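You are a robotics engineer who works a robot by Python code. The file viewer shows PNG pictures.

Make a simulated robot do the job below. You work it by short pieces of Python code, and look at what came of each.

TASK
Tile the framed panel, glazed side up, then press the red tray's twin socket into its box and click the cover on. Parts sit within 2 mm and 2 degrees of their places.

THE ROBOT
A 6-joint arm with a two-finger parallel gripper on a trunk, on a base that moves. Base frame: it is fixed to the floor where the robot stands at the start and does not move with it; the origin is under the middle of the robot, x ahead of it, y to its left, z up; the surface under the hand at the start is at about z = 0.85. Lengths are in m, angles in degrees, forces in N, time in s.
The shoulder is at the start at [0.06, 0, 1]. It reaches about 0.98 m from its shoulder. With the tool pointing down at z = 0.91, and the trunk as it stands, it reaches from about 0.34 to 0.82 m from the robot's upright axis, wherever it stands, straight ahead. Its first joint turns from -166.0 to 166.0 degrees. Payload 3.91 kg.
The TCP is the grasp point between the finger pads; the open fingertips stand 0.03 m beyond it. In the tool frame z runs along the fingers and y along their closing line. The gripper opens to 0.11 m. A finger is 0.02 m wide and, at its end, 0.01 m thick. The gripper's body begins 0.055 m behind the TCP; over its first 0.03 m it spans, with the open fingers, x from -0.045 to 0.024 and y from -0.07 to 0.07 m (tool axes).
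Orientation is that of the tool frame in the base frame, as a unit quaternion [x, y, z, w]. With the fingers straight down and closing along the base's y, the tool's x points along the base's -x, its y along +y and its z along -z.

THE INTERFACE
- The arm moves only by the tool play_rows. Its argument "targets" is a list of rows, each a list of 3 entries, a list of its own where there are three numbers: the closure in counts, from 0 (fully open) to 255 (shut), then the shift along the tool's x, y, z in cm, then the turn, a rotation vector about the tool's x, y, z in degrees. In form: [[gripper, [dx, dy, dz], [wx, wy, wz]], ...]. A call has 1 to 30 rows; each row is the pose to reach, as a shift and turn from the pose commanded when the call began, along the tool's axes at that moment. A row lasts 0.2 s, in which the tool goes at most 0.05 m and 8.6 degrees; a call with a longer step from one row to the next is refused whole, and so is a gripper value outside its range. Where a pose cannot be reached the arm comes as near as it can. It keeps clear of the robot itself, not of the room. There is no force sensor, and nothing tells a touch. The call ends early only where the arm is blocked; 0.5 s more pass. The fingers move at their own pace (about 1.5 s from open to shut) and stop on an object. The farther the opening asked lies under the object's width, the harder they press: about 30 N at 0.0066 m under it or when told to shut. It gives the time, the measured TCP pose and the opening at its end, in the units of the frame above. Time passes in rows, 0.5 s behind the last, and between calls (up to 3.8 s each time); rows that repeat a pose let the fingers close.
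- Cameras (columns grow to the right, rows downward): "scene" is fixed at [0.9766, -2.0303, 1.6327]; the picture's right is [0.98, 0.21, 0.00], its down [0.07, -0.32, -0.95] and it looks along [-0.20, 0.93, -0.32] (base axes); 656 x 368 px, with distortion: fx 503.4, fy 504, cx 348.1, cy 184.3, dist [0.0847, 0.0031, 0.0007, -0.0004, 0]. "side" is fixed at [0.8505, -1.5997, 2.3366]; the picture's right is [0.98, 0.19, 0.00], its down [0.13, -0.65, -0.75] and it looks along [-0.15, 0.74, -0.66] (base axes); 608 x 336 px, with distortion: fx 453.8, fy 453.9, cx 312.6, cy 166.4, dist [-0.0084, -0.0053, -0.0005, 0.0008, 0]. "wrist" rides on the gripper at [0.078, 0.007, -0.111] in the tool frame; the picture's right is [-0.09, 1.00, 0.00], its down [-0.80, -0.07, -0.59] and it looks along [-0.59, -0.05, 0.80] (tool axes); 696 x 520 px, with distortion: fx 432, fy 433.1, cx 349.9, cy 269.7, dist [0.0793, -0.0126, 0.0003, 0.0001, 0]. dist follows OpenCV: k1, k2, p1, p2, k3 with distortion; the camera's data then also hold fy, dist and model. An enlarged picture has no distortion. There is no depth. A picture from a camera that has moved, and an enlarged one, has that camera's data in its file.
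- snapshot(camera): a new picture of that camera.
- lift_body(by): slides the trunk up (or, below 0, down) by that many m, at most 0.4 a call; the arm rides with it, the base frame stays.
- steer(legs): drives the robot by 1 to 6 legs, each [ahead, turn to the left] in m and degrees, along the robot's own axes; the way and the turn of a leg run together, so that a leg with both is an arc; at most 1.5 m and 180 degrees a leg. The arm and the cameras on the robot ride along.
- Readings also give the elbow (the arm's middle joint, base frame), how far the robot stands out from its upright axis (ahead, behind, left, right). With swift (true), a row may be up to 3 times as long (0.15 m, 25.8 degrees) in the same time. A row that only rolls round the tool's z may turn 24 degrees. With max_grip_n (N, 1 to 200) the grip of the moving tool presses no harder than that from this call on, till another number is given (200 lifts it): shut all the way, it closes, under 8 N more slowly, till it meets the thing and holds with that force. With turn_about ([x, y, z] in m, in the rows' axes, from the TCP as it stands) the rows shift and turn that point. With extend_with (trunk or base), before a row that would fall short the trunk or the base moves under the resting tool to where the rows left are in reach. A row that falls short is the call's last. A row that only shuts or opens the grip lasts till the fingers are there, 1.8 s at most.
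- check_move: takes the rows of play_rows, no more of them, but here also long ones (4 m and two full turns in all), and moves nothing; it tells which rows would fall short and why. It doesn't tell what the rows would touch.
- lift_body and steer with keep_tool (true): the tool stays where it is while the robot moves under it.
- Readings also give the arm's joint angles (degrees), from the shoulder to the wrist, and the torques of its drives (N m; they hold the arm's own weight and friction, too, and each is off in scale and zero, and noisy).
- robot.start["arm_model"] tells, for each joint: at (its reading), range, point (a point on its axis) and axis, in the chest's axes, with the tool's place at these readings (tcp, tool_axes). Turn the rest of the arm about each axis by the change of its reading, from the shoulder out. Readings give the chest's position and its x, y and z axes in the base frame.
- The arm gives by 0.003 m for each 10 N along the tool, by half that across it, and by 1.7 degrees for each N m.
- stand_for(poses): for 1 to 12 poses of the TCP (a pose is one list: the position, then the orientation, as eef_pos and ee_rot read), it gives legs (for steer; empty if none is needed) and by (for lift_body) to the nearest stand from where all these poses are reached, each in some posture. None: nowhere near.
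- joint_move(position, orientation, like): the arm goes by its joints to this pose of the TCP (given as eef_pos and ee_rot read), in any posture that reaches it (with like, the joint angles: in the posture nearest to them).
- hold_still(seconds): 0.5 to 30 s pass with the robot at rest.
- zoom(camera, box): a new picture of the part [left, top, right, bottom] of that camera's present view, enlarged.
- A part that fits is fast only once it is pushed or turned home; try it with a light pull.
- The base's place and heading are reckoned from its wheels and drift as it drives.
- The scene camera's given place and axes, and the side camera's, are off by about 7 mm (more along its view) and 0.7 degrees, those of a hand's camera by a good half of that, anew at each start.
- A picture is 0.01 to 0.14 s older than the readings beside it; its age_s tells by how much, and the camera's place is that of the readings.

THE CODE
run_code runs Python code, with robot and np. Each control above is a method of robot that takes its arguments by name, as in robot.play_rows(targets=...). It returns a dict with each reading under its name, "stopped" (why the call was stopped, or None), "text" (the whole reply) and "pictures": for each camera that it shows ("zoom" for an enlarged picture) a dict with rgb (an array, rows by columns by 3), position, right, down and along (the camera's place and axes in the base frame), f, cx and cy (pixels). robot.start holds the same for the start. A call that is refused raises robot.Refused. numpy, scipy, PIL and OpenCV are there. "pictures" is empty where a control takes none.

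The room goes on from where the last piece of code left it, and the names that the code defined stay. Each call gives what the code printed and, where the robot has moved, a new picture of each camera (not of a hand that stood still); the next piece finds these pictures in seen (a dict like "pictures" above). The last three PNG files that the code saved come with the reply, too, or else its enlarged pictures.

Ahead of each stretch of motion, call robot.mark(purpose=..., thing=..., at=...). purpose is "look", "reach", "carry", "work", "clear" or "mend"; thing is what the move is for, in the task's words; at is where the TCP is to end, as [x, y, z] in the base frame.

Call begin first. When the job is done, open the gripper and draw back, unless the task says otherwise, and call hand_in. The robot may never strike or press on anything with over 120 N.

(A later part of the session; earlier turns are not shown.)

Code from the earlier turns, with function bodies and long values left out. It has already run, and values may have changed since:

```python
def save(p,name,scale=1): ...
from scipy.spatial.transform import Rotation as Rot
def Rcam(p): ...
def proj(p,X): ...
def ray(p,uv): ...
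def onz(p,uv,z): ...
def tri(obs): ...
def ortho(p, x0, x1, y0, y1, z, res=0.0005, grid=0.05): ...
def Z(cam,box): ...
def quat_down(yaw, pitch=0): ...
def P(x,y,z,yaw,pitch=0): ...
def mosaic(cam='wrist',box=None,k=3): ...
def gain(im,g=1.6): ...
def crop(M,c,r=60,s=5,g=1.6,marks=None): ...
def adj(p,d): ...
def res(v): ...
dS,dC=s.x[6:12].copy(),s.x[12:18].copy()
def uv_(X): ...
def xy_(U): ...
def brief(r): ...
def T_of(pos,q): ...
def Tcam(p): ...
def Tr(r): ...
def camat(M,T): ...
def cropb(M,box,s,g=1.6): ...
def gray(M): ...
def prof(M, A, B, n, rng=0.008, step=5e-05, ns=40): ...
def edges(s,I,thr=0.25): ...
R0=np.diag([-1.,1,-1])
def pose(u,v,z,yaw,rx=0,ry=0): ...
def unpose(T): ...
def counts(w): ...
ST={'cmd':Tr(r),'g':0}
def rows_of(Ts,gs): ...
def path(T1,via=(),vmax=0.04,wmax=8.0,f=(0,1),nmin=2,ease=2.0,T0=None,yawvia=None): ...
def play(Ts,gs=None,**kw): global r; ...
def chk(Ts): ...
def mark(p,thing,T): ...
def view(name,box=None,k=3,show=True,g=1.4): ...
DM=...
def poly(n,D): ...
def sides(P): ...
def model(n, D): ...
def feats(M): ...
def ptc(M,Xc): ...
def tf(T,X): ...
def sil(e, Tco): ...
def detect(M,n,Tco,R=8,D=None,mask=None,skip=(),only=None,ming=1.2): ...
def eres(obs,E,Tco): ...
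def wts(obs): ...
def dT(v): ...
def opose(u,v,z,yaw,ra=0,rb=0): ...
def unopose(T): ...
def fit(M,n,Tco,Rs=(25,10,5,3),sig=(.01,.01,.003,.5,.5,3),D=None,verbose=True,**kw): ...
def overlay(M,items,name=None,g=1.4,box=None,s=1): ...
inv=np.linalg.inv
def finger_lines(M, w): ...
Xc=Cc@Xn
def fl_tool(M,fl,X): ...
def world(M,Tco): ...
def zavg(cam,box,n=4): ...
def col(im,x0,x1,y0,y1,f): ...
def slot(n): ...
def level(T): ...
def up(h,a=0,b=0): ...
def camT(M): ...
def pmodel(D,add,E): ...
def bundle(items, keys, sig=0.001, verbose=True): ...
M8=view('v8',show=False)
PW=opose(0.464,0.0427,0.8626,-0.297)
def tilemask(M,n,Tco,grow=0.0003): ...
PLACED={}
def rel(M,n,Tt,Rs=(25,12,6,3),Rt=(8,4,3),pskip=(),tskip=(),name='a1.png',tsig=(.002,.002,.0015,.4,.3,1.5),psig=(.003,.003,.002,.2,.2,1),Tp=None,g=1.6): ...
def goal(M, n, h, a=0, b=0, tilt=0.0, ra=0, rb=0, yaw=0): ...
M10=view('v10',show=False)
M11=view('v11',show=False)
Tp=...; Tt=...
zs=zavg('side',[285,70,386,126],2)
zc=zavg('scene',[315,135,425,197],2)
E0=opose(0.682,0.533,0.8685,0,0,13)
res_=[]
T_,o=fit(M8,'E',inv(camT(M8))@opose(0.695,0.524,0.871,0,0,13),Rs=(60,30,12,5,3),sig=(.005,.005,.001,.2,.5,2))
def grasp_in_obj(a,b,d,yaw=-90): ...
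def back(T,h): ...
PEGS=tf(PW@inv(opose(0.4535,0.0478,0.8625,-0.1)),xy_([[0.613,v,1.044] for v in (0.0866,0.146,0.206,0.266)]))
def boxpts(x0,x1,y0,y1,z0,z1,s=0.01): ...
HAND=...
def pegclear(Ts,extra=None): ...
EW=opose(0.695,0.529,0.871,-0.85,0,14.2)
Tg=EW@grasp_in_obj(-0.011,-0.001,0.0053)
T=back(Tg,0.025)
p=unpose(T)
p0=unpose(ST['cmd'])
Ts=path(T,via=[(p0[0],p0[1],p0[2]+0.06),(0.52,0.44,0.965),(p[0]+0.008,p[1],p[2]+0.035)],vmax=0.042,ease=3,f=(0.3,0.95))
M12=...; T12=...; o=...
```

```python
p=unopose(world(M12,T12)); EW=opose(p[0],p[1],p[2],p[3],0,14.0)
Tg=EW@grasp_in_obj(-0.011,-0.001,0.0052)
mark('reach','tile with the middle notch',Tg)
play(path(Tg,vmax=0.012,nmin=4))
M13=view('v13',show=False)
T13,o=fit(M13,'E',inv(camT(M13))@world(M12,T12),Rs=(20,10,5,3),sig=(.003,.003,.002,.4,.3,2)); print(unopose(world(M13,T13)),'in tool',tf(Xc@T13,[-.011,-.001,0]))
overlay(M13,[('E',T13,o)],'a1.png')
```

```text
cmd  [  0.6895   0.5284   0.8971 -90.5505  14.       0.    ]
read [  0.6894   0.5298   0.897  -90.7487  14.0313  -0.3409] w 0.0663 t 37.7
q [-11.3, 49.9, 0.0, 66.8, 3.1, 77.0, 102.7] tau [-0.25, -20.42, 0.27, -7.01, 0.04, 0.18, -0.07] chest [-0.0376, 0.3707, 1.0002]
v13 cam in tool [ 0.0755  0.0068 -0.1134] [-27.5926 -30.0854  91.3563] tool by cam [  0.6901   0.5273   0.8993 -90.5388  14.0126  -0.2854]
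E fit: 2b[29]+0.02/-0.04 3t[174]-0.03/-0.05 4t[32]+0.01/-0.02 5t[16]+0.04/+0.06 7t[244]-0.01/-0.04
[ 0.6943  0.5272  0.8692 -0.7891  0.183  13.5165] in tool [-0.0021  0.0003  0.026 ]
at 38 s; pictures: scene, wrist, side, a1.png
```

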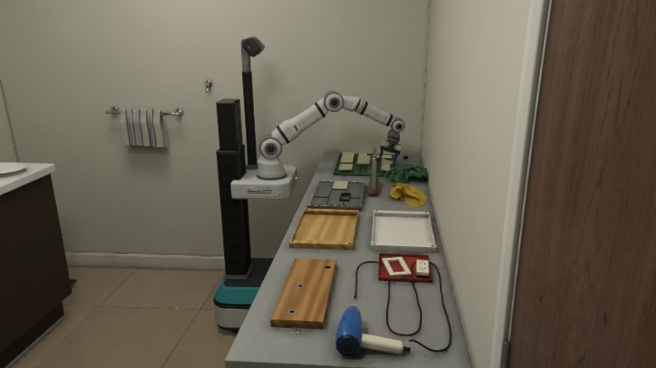

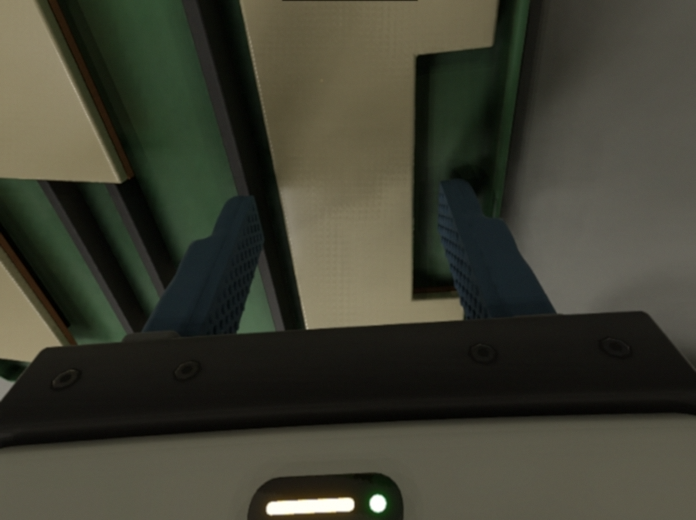

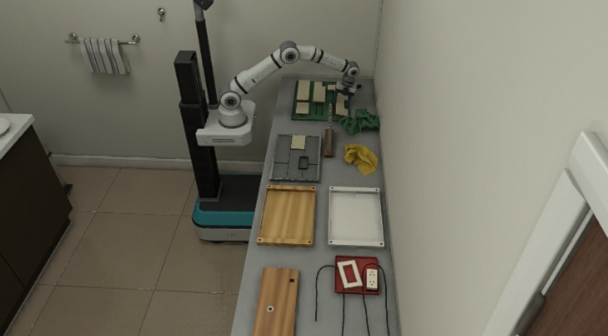

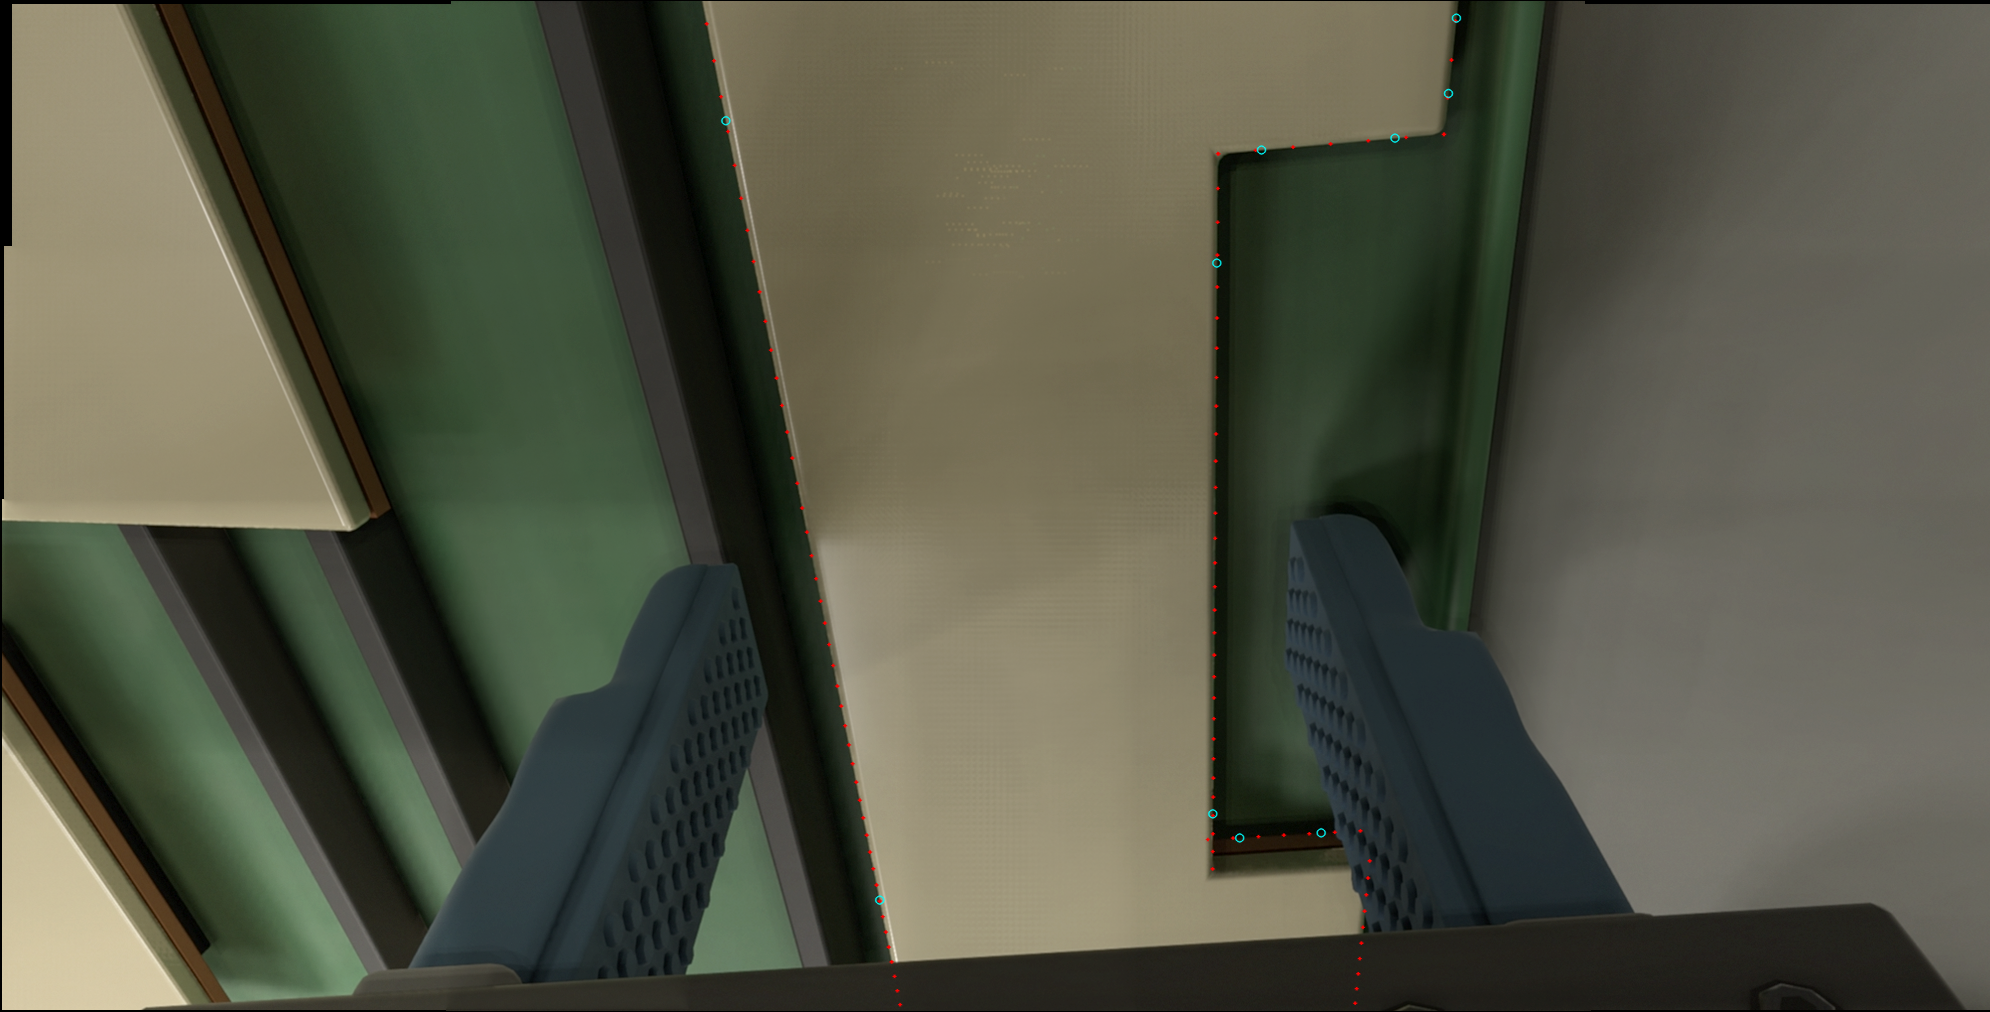

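```python
T=ST['cmd']@dT([-0.0014,0.0002,0.0008,0,0,0])
play([T,T],[ST['g'],counts(0.0415)])
M14=view('v14',show=False)
T14,o=fit(M14,'E',inv(camT(M14))@world(M13,T13),Rs=(20,10,5,3),sig=(.003,.003,.002,.4,.3,2)); print(unopose(world(M14,T14)),'in tool',tf(Xc@T14,[-.011,-.001,0]))
for nm,a_,b_ in (('cloth tip',(1035/2.5,532/2.5),(1083/2.3,440/2.3)),):
    X,e_=tri([(adj(Z('side',[275,70,376,140]),dS),a_),(adj(Z('scene',[315,135,425,197]),dC),b_)]); print(nm,uv_(X),e_)
```

```text
cmd  [  0.6895   0.527    0.8963 -90.5505  14.       0.    ]
read [  0.6894   0.525    0.8964 -90.7487  14.1061  -0.2543] w 0.0474 t 38.6
q [-11.1, 49.9, 0.0, 67.1, 3.0, 76.8, 102.6] tau [-0.5, -20.58, 0.05, -7.12, 0.08, 0.34, -0.06] chest [-0.0375, 0.3707, 1.0001]
v14 cam in tool [ 0.0796  0.0074 -0.1125] [-27.6076 -30.1255  91.3996] tool by cam [  0.6904   0.5265   0.8977 -90.5859  14.0877  -0.2415]
E fit: 3t[120]+0.01/-0.07 4t[32]+0.02/-0.02 5t[13]+0.05/+0.06 7t[226]-0.01/+0.00
[ 0.6942  0.5277  0.8695 -0.7464  0.2026 13.4426] in tool [-0.0002  0.      0.0249]
cloth tip [0.7146 0.3654 0.9094] [array([-1.4,  0. ]), array([ 1.9, -0.1])]
at 39 s; pictures: scene, wrist, side, 286_zoom.png, 287_zoom.png, 288_zoom.png
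```

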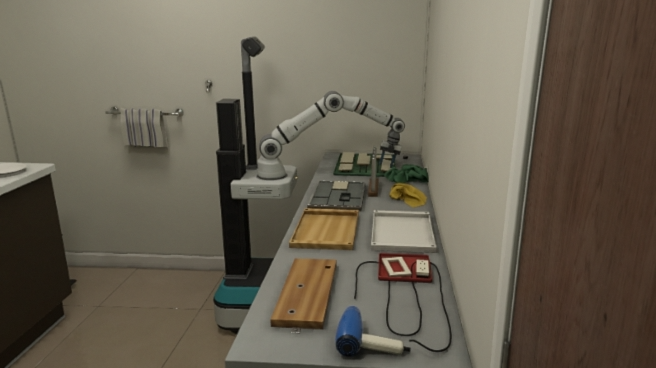

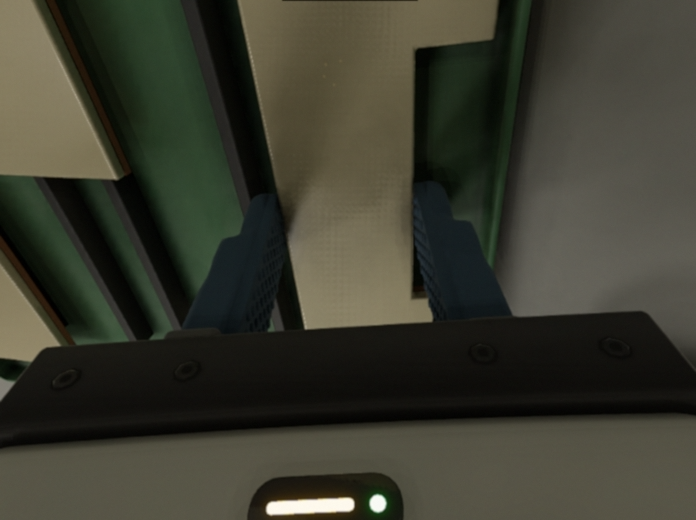

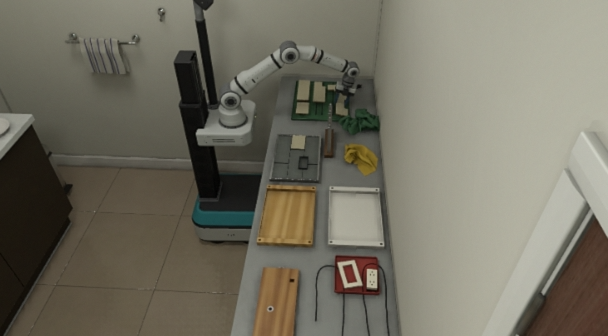

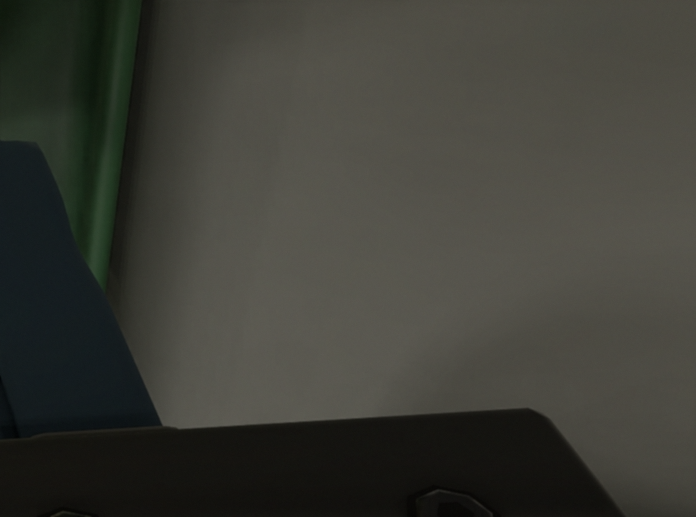

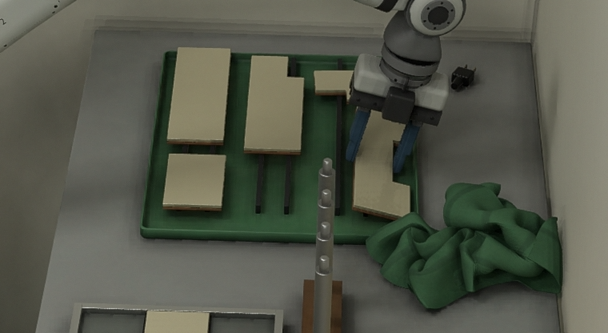

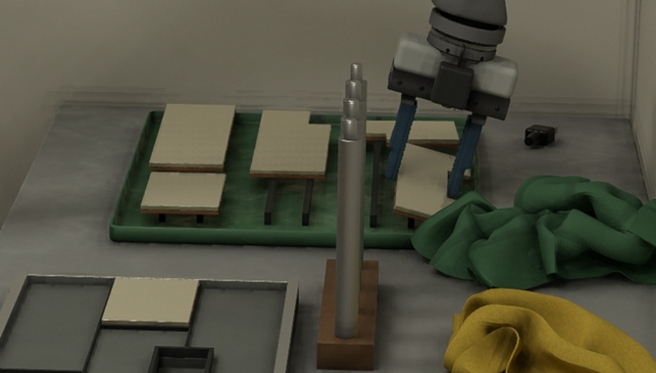

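```python
G=inv(ST['cmd'])@opose(*unopose(world(M14,T14))[:4],0,13.9)
p0=unpose(ST['cmd'])
mark('carry','tile with the middle notch',PW@slot('E')@inv(G))
T=pose(p0[0]-0.001,p0[1],p0[2]+0.016,p0[3],11)
play(path(T,vmax=0.007,nmin=3,ease=1.5))
M15=view('v15',show=False)
T15,o=fit(M15,'E',T14,Rs=(20,10,5,3),sig=(.003,.003,.002,1,.3,2)); print(unopose(world(M15,T15)),'in tool',tf(Xc@T15,[-.011,-.001,0]),Rot.from_matrix((inv(T14)@T15)[:3,:3]).as_rotvec(degrees=True))
overlay(M15,[('E',T15,o)],'a1.png')
```

```text
cmd  [  0.6885   0.527    0.9123 -90.5505  11.      -0.    ]
read [  0.6887   0.5259   0.911  -90.6085  11.2293  -0.0298] w 0.0472 t 39.8
q [-11.2, 47.2, 0.0, 69.4, 2.6, 74.4, 102.8] tau [-0.31, -21.67, 0.17, -7.56, -0.02, 0.29, -0.05] chest [-0.0374, 0.3708, 1.0001]
v15 cam in tool [ 0.0782  0.0082 -0.1134] [-27.6344 -30.3125  91.471 ] tool by cam [  0.6904   0.5258   0.9133 -90.5551  11.2803  -0.1726]
E fit: 3t[119]+0.01/-0.08 4t[33]+0.01/-0.01 5t[13]+0.06/+0.06 7t[227]-0.02/+0.00
[ 0.6946  0.5277  0.8859 -0.7503  0.2386 10.3562] in tool [-0.0002  0.      0.0249] [ 0.0272 -0.0864 -0.0078]
at 40 s; pictures: scene, wrist, side, a1.png
```

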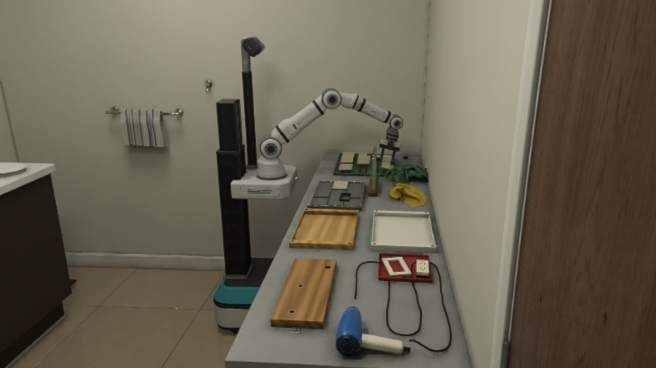

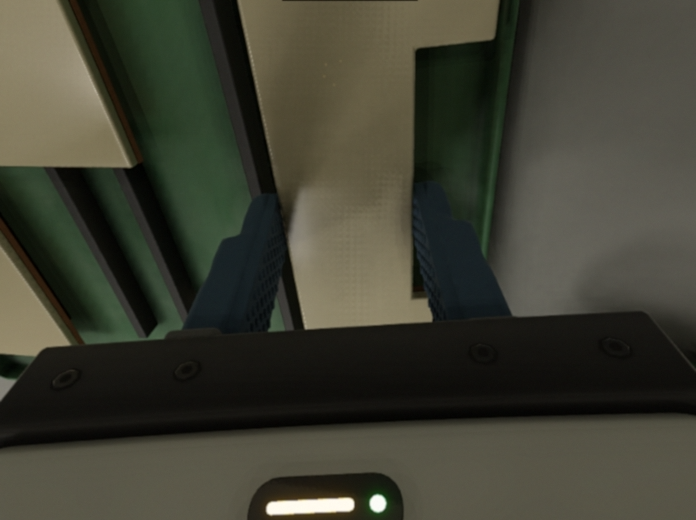

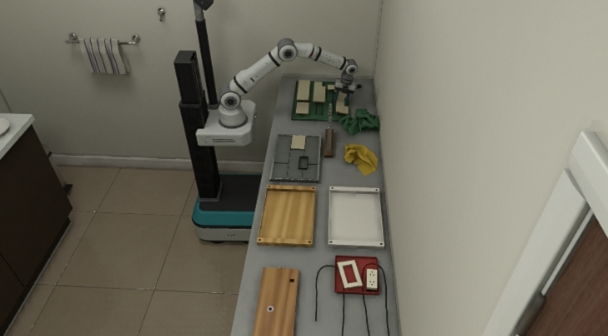

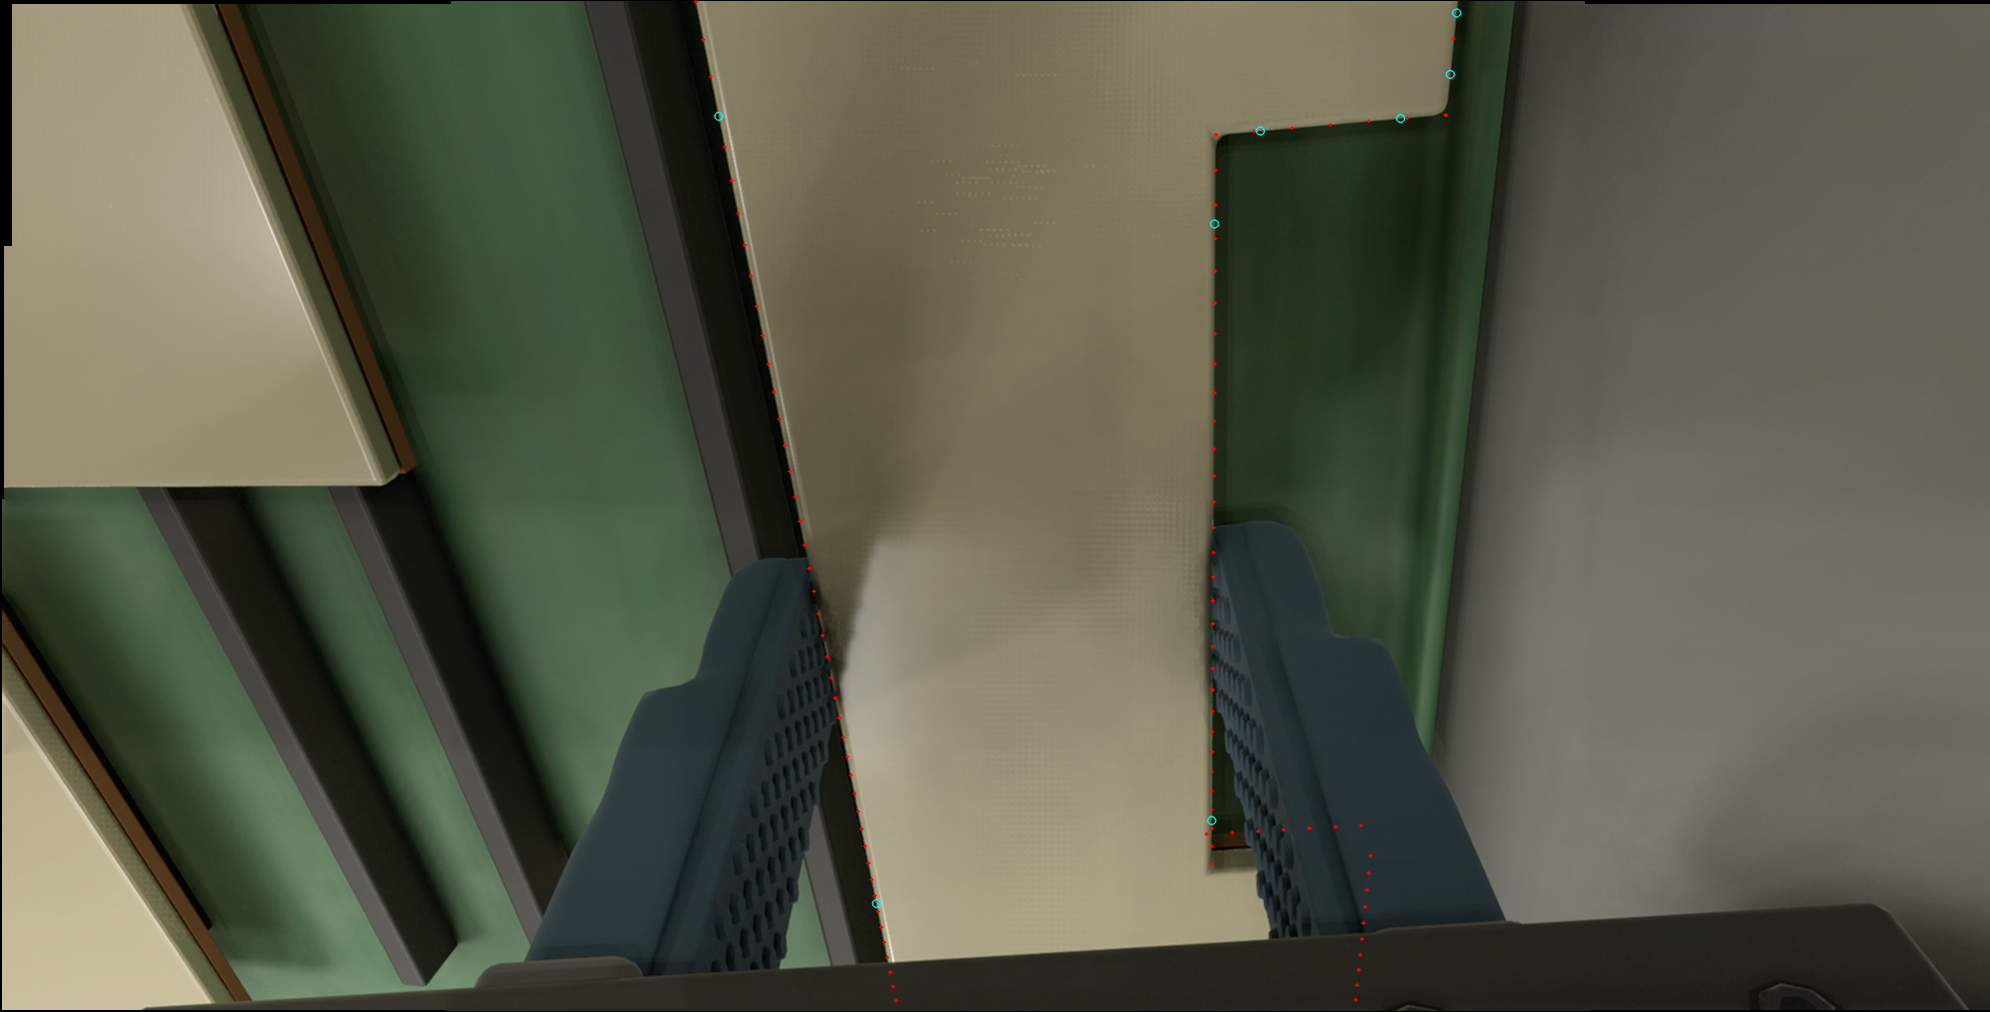

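```python
def tilepts(n):
    P_=np.array(poly(n,DM)); X=np.concatenate([np.linspace(a,b,12) for a,b,_ in sides(P_)]); return np.c_[X,np.full(len(X),-DM['t'])]
def over(n,h,a=0,b=0,ra=0,rb=0,yaw=0):
    # tile pose in the panel, set by the middle of its underside
    W=np.eye(4); W[:3,3]=[a,b,h]; W[:3,:3]=Rot.from_rotvec([ra,rb,yaw],degrees=True).as_matrix()
    return slot(n)@up(-DM['t'])@W@up(DM['t'])
def off_of(n,Tt,Tp):
    E=inv(Tp@slot(n)@up(-DM['t']))@Tt@up(-DM['t']); return np.r_[E[:3,3]*1000,Rot.from_matrix(E[:3,:3]).as_rotvec(degrees=True)]
def goal(M,n,h,a=0,b=0,ra=None,rb=None,yaw=0):
    Tt,Tp,_=M['rel']; e=off_of(n,Tt,Tp)
    return world(M,Tp)@over(n,h,a,b,e[3] if ra is None else ra,e[4] if rb is None else rb,yaw)@inv(world(M,Tt))@M['cmd']
G=inv(ST['cmd'])@opose(*unopose(world(M15,T15))[:4],0,10.7)
PW=opose(0.4637,0.0425,0.8624,-0.27)
T=PW@over('E',0.0135,rb=-4)@inv(G); p=unpose(T); p0=unpose(ST['cmd']); print(p)
Ts=path(T,via=[(p0[0]-0.02,p0[1],0.94),(0.49,0.50,0.945),(p[0]+0.005,0.25,0.945),(p[0],p[1]+0.01,0.94)],vmax=0.036,ease=3.5,f=(0,0.6))
print(np.array([unpose(t)[:3] for t in Ts]).T,pegclear(Ts,tf(G,tilepts('E'))),np.array([tf(t@G,tilepts('E'))[:,2].min() for t in Ts]))
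if pegclear(Ts,tf(G,tilepts('E'))).min()>25:
    mark('carry','tile with the middle notch',PW@over('E',0.0046,rb=-4)@inv(G))
    play(Ts)
    M16=view('v16',show=False)
    Tt,Tp,e=rel(M16,'E',T15); print(off_of('E',Tt,Tp))
```

```text
[  0.4503  -0.0142   0.9074 -90.0751  -3.6999  -0.0507]
[[ 0.6854  0.6737  0.651   0.6176  0.5837  0.5506  0.5218  0.5001  0.4855  0.4764  0.471   0.4667  0.463   0.4599  0.4573  0.4553  0.4538  0.4528  0.4522
   0.4515  0.4509  0.4505  0.4503  0.4503]
 [ 0.527   0.5261  0.5236  0.5192  0.5142  0.5055  0.4871  0.4606  0.4296  0.3965  0.3626  0.3285  0.2944  0.2602  0.226   0.1917  0.1574  0.123   0.0887
   0.0546  0.0209 -0.0017 -0.0122 -0.0142]
 [ 0.916   0.9248  0.9337  0.9399  0.9424  0.9433  0.944   0.9446  0.9448  0.945   0.945   0.9449  0.9447  0.9445  0.9441  0.9437  0.9431  0.9425  0.9412
   0.938   0.9313  0.9219  0.9119  0.9074]] [151. 149. 145. 140. 135. 130. 122. 112. 103.  97.  98.  97.  93.  94.  97.  98.  99. 100. 101. 103. 110. 116. 116. 116.] [0.8758 0.8848 0.8941 0.901  0.9044 0.9063 0.9081 0.9097 0.9112 0.9124 0.9122 0.9117 0.9111 0.9106 0.9102 0.9097 0.9092 0.9086 0.9072 0.904  0.8974 0.888
 0.8779 0.8735]
cmd  [  0.4503  -0.0142   0.9074 -90.0751  -3.6999  -0.0507]
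read [  0.4499  -0.0151   0.9089 -89.9956  -3.5668  -0.1057] w 0.0472 t 44.9
q [49.3, 29.0, 0.0, 102.6, 3.5, 45.9, 40.3] tau [-0.79, -17.36, 0.03, -6.58, -0.07, -0.17, -0.02] chest [-0.0375, 0.3704, 1.0001]
v16 cam in tool [ 0.0776  0.0074 -0.1143] [-27.6004 -30.2795  91.473 ] tool by cam [  0.45    -0.0157   0.9124 -89.9556  -3.5152  -0.2184]
E fit: 3t[127]-0.00/-0.04 4t[32]+0.02/-0.02 5t[13]+0.05/+0.04 7t[223]-0.01/-0.01
Pc fit: x10t[105]-0.02/+0.00 x12b[111]+0.10/+0.11 x12f[111]-0.05/-0.10 x30t[86]-0.07/-0.15 x32f[86]-0.03/-0.12 box0t[14]+0.34/-0.12 box1t[168]-0.00/-0.02 box2b[11]+0.13/+0.29 box2f[30]-0.09/-0.13 fr1b[209]-0.16/-0.06 fr1f[209]-0.01/-0.02 fr3b[264]+0.01/-0.02 fr3f[220]-0.22/-0.08 fo1t[168]-0.08/-0.06 fo3t[210]-0.13/-0.13
tile off its place: a,b,z mm [-0.4   0.16 14.23] ra,rb,yaw [ 0.11 -4.17  0.04] | in tool [ 0.73 11.   25.03] | panel [ 0.4637  0.0424  0.8616 -0.2915  0.2292 -0.2431]
[ 0.1443  0.1763 14.2465  0.1065 -4.1701  0.0367]
at 45 s; pictures: scene, wrist, side, a1.png
```

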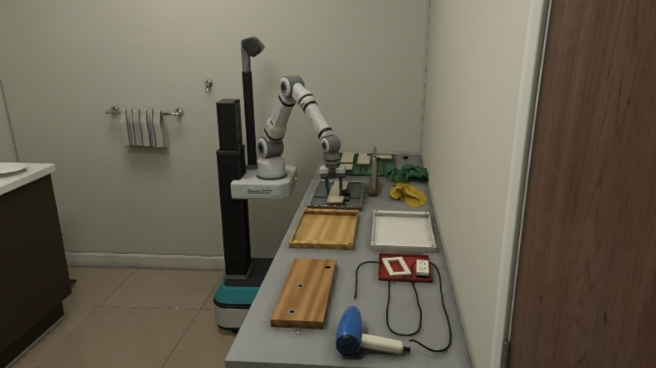

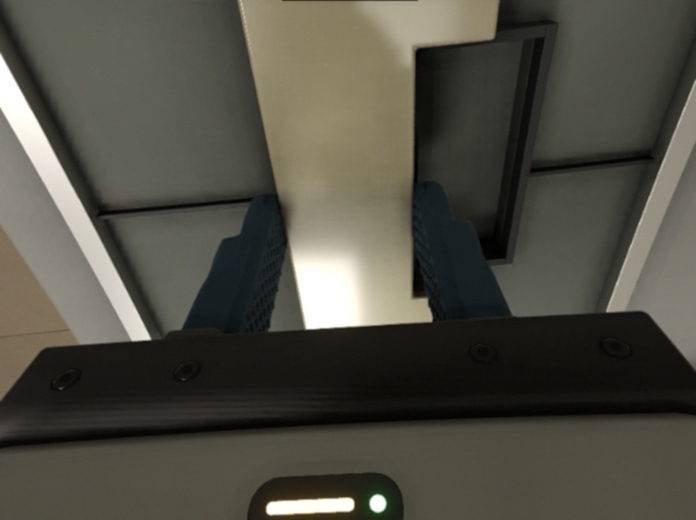

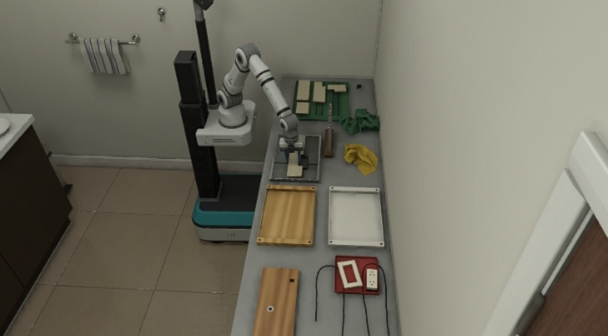

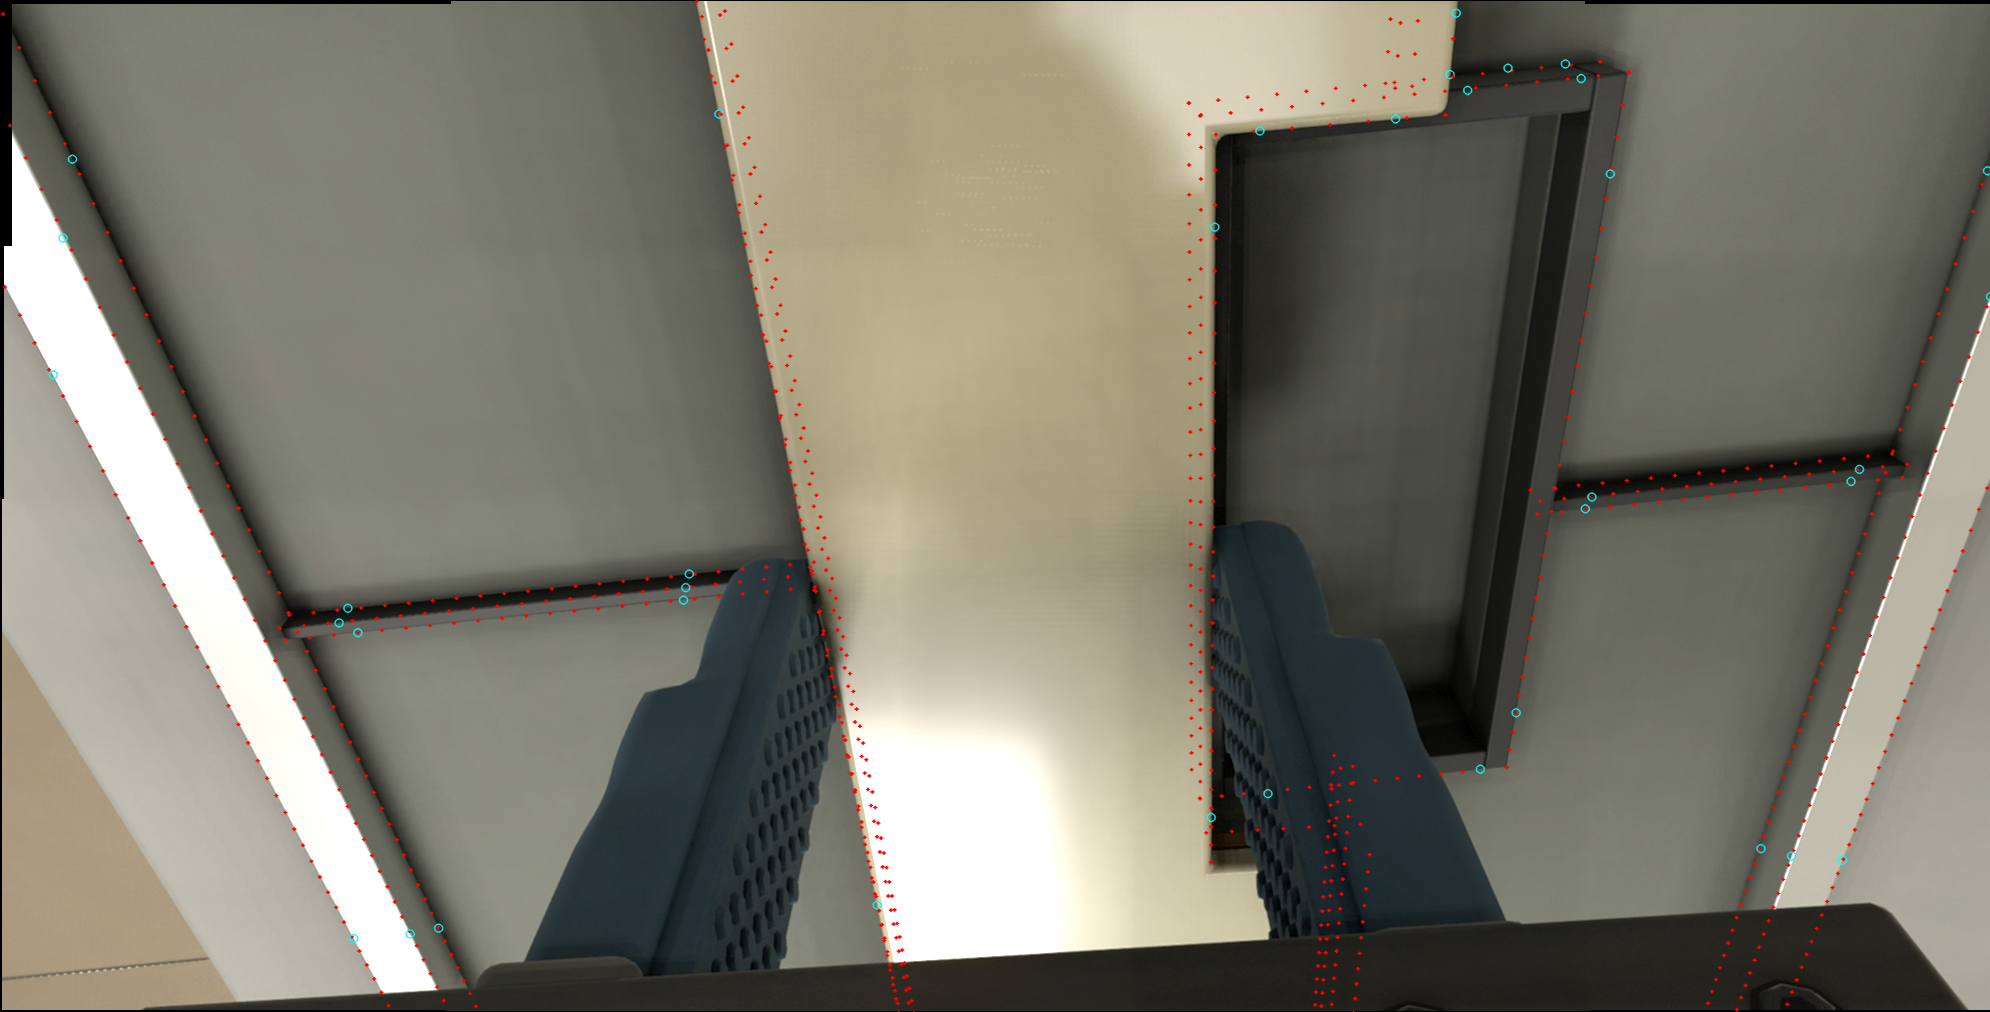

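```python
T=goal(M16,'E',0.0046); mark('carry','tile with the middle notch',T)
play(path(T,vmax=0.004,nmin=3,ease=1.5))
M17=view('v17',show=False)
Tt,Tp,e=rel(M17,'E',Tt,Rs=(12,6,3),Tp=inv(camT(M17))@world(M16,Tp)); print(off_of('E',Tt,Tp))
zc=zavg('scene',[290,160,400,222],2); save(cropb(zc,[130,80,430,320],4.5,1.9),'a3.png')
```

```text
cmd  [  0.4502  -0.0143   0.8977 -90.1118  -3.6997  -0.0493]
read [  0.45    -0.0141   0.8999 -90.0704  -3.6444  -0.1903] w 0.0472 t 45.8
q [49.3, 29.7, 0.0, 103.1, 3.6, 44.6, 40.2] tau [0.56, -15.44, 0.34, -5.73, -0.23, -0.11, -0.08] chest [-0.0376, 0.3706, 1.0002]
v17 cam in tool [ 0.0774  0.0078 -0.1137] [-27.7147 -30.1937  91.485 ] tool by cam [  0.4509  -0.015    0.9028 -90.0053  -3.7141  -0.3267]
E fit: 3t[125]-0.01/-0.03 4t[33]+0.02/-0.02 5t[13]+0.05/+0.03 7t[224]-0.00/-0.01
Pc fit: r13t[195]-0.02/+0.05 x10t[103]+0.01/+0.02 x12b[110]+0.10/+0.10 x12f[110]-0.06/-0.11 x30t[85]-0.05/-0.13 x32f[86]-0.05/-0.13 box0t[11]-0.06/-0.10 box1t[167]+0.01/-0.01 box2b[26]+0.11/+0.13 box2f[35]-0.09/-0.14 fr1b[176]-0.12/-0.04 fr1f[169]-0.02/-0.02 fr3b[225]+0.02/-0.02 fr3f[179]-0.11/-0.10 fo1t[124]-0.09/-0.06 fo3t[172]-0.12/-0.11
tile off its place: a,b,z mm [0.14 0.89 5.23] ra,rb,yaw [ 0.19 -4.25 -0.  ] | in tool [ 0.75 10.96 25.17] | panel [ 0.463   0.0415  0.8609 -0.317   0.2977 -0.2253]
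[ 0.6965  0.9182  5.2527  0.1918 -4.2454 -0.001 ]
at 46 s; pictures: scene, wrist, side, a1.png, a3.png
```

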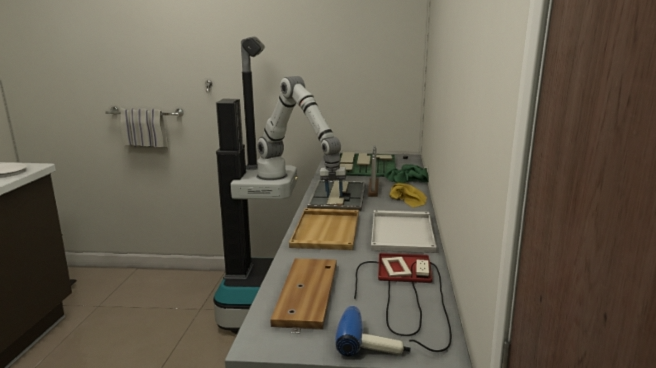

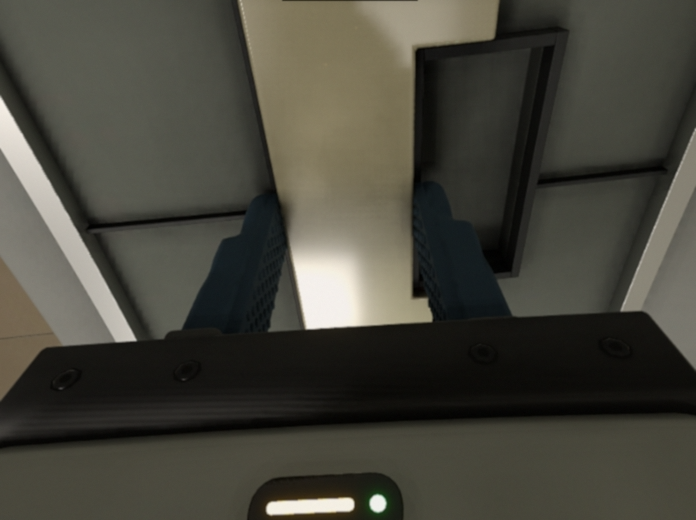

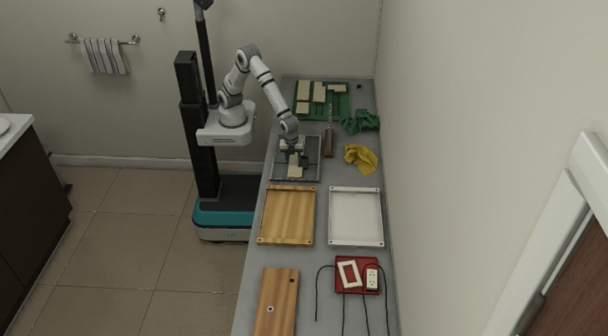

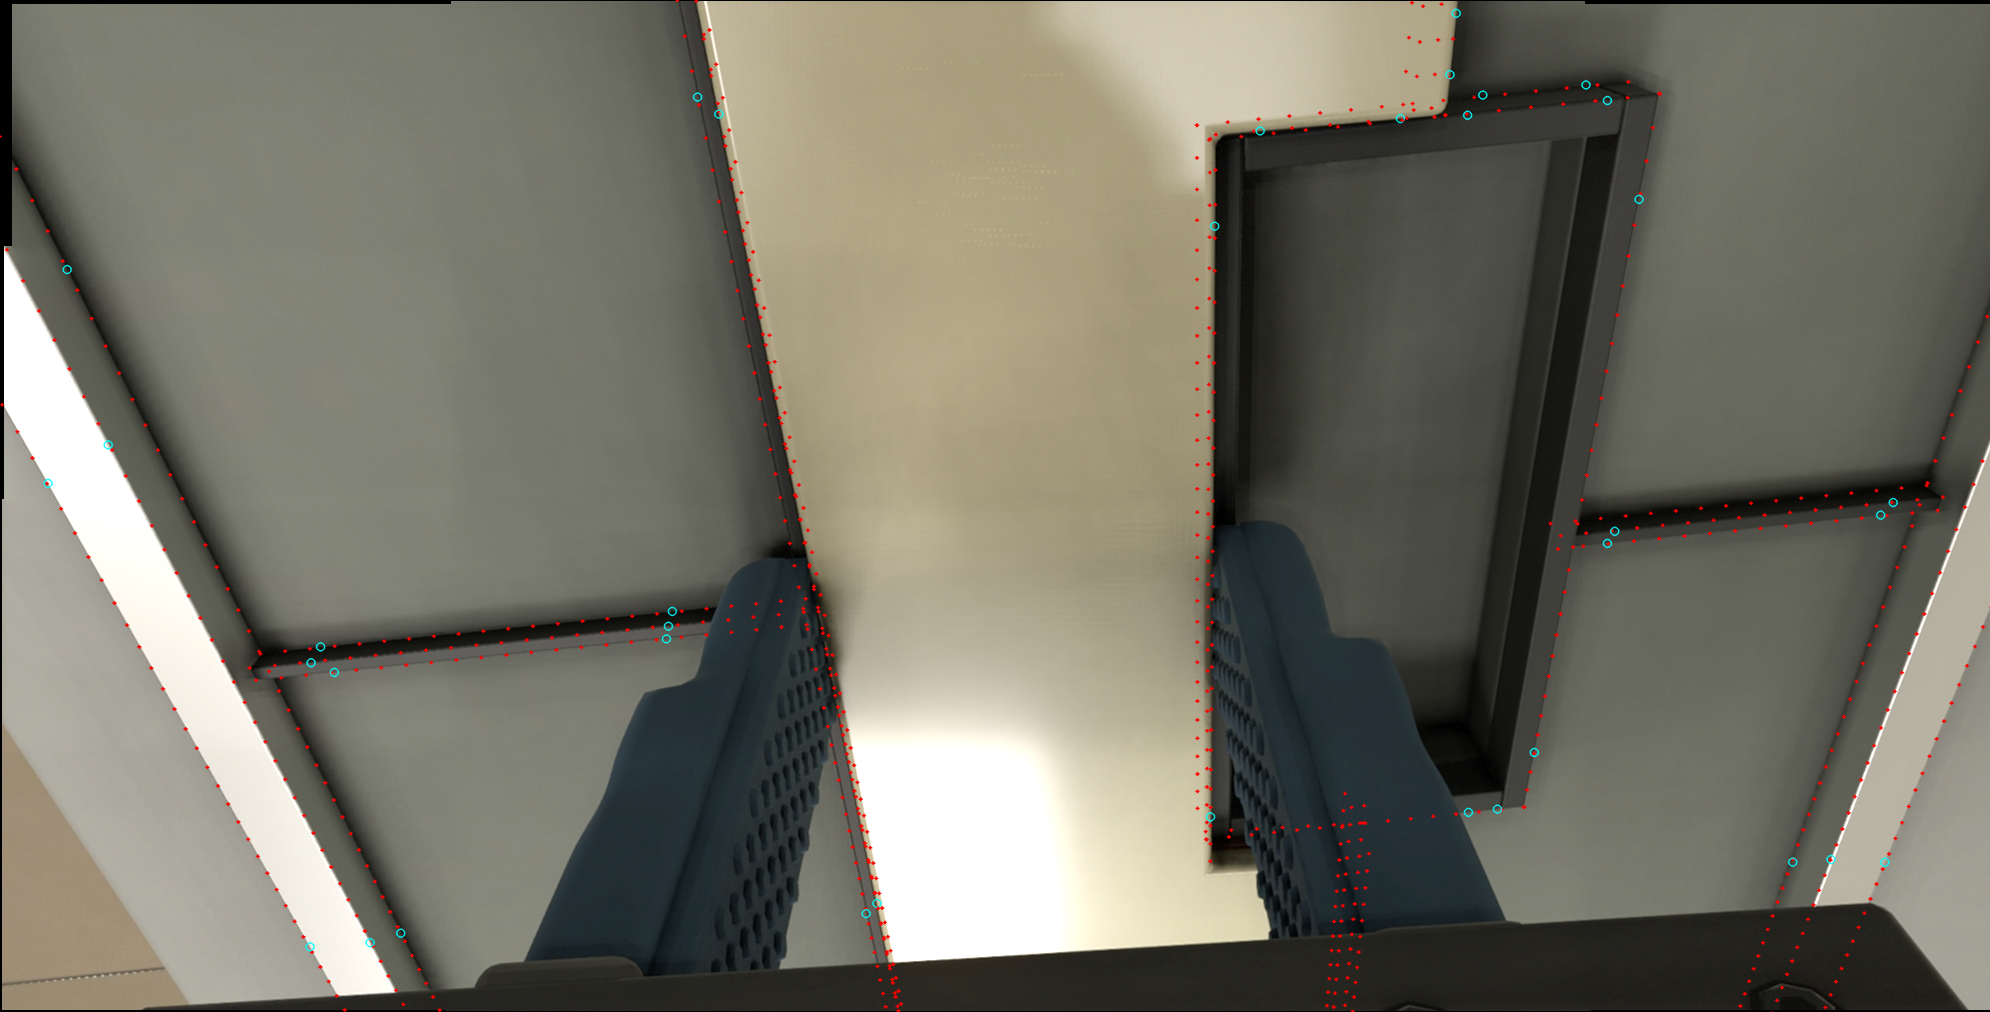

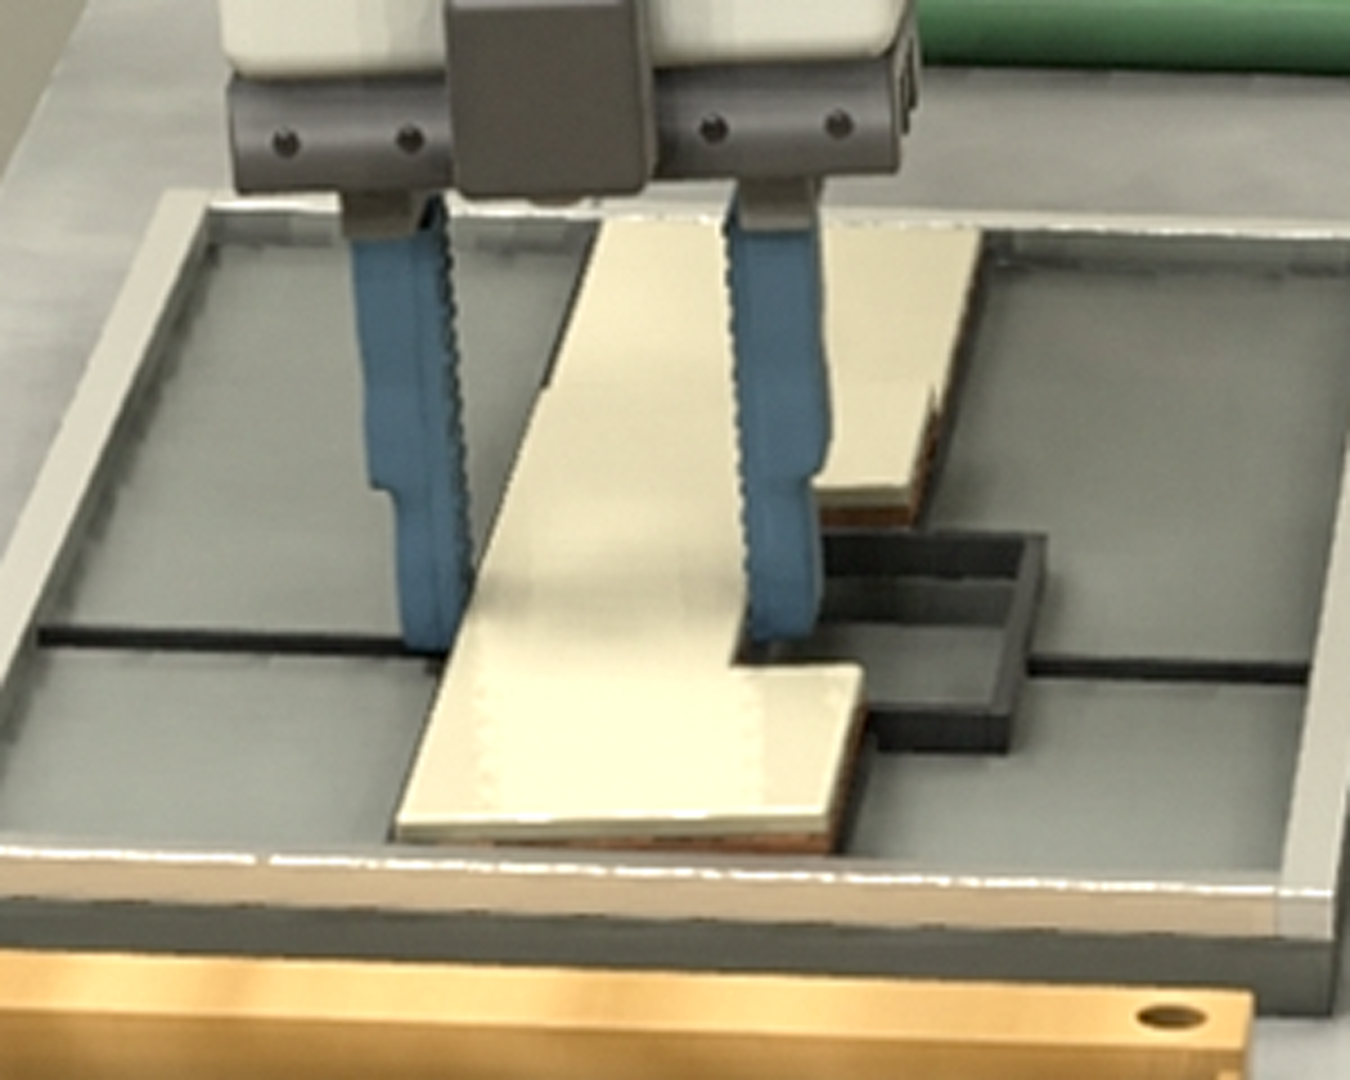

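```python
PS=opose(0.4535,0.0478,0.8625,-0.1)
def scene_rel(n,Erel,box=[290,160,400,222],name='a3.png',cb=[130,80,430,320]):
    z=zavg('scene',box,3); z['rgb']=z['rgb'].astype(np.uint8)
    Tp_=inv(Tcam(z))@PS; m=tilemask(z,n,Tp_@Erel,0.001)
    for k,S in PLACED.items(): m|=tilemask(z,k,Tp_@S,0.001)
    Tp_,op=fit(z,'P',Tp_,Rs=(4,2,1.5),sig=(.003,.0005,.003,.05,.1,.1),mask=m,verbose=False)
    im=overlay(z,[(n,Tp_@Erel,None),('P',Tp_,None)],name,box=cb,s=5,g=1.8)
    return z,Tp_
z,Tps=scene_rel('E',inv(Tp)@Tt)
za=Z('wrist',[390,15,506,102]); zb=Z('wrist',[385,235,501,322])
save(np.hstack([gain(za['rgb'],2.4),gain(zb['rgb'],2.4)]),'a2.png',1.3)
```

```text
at 46 s; pictures: a3.png, a2.png
```

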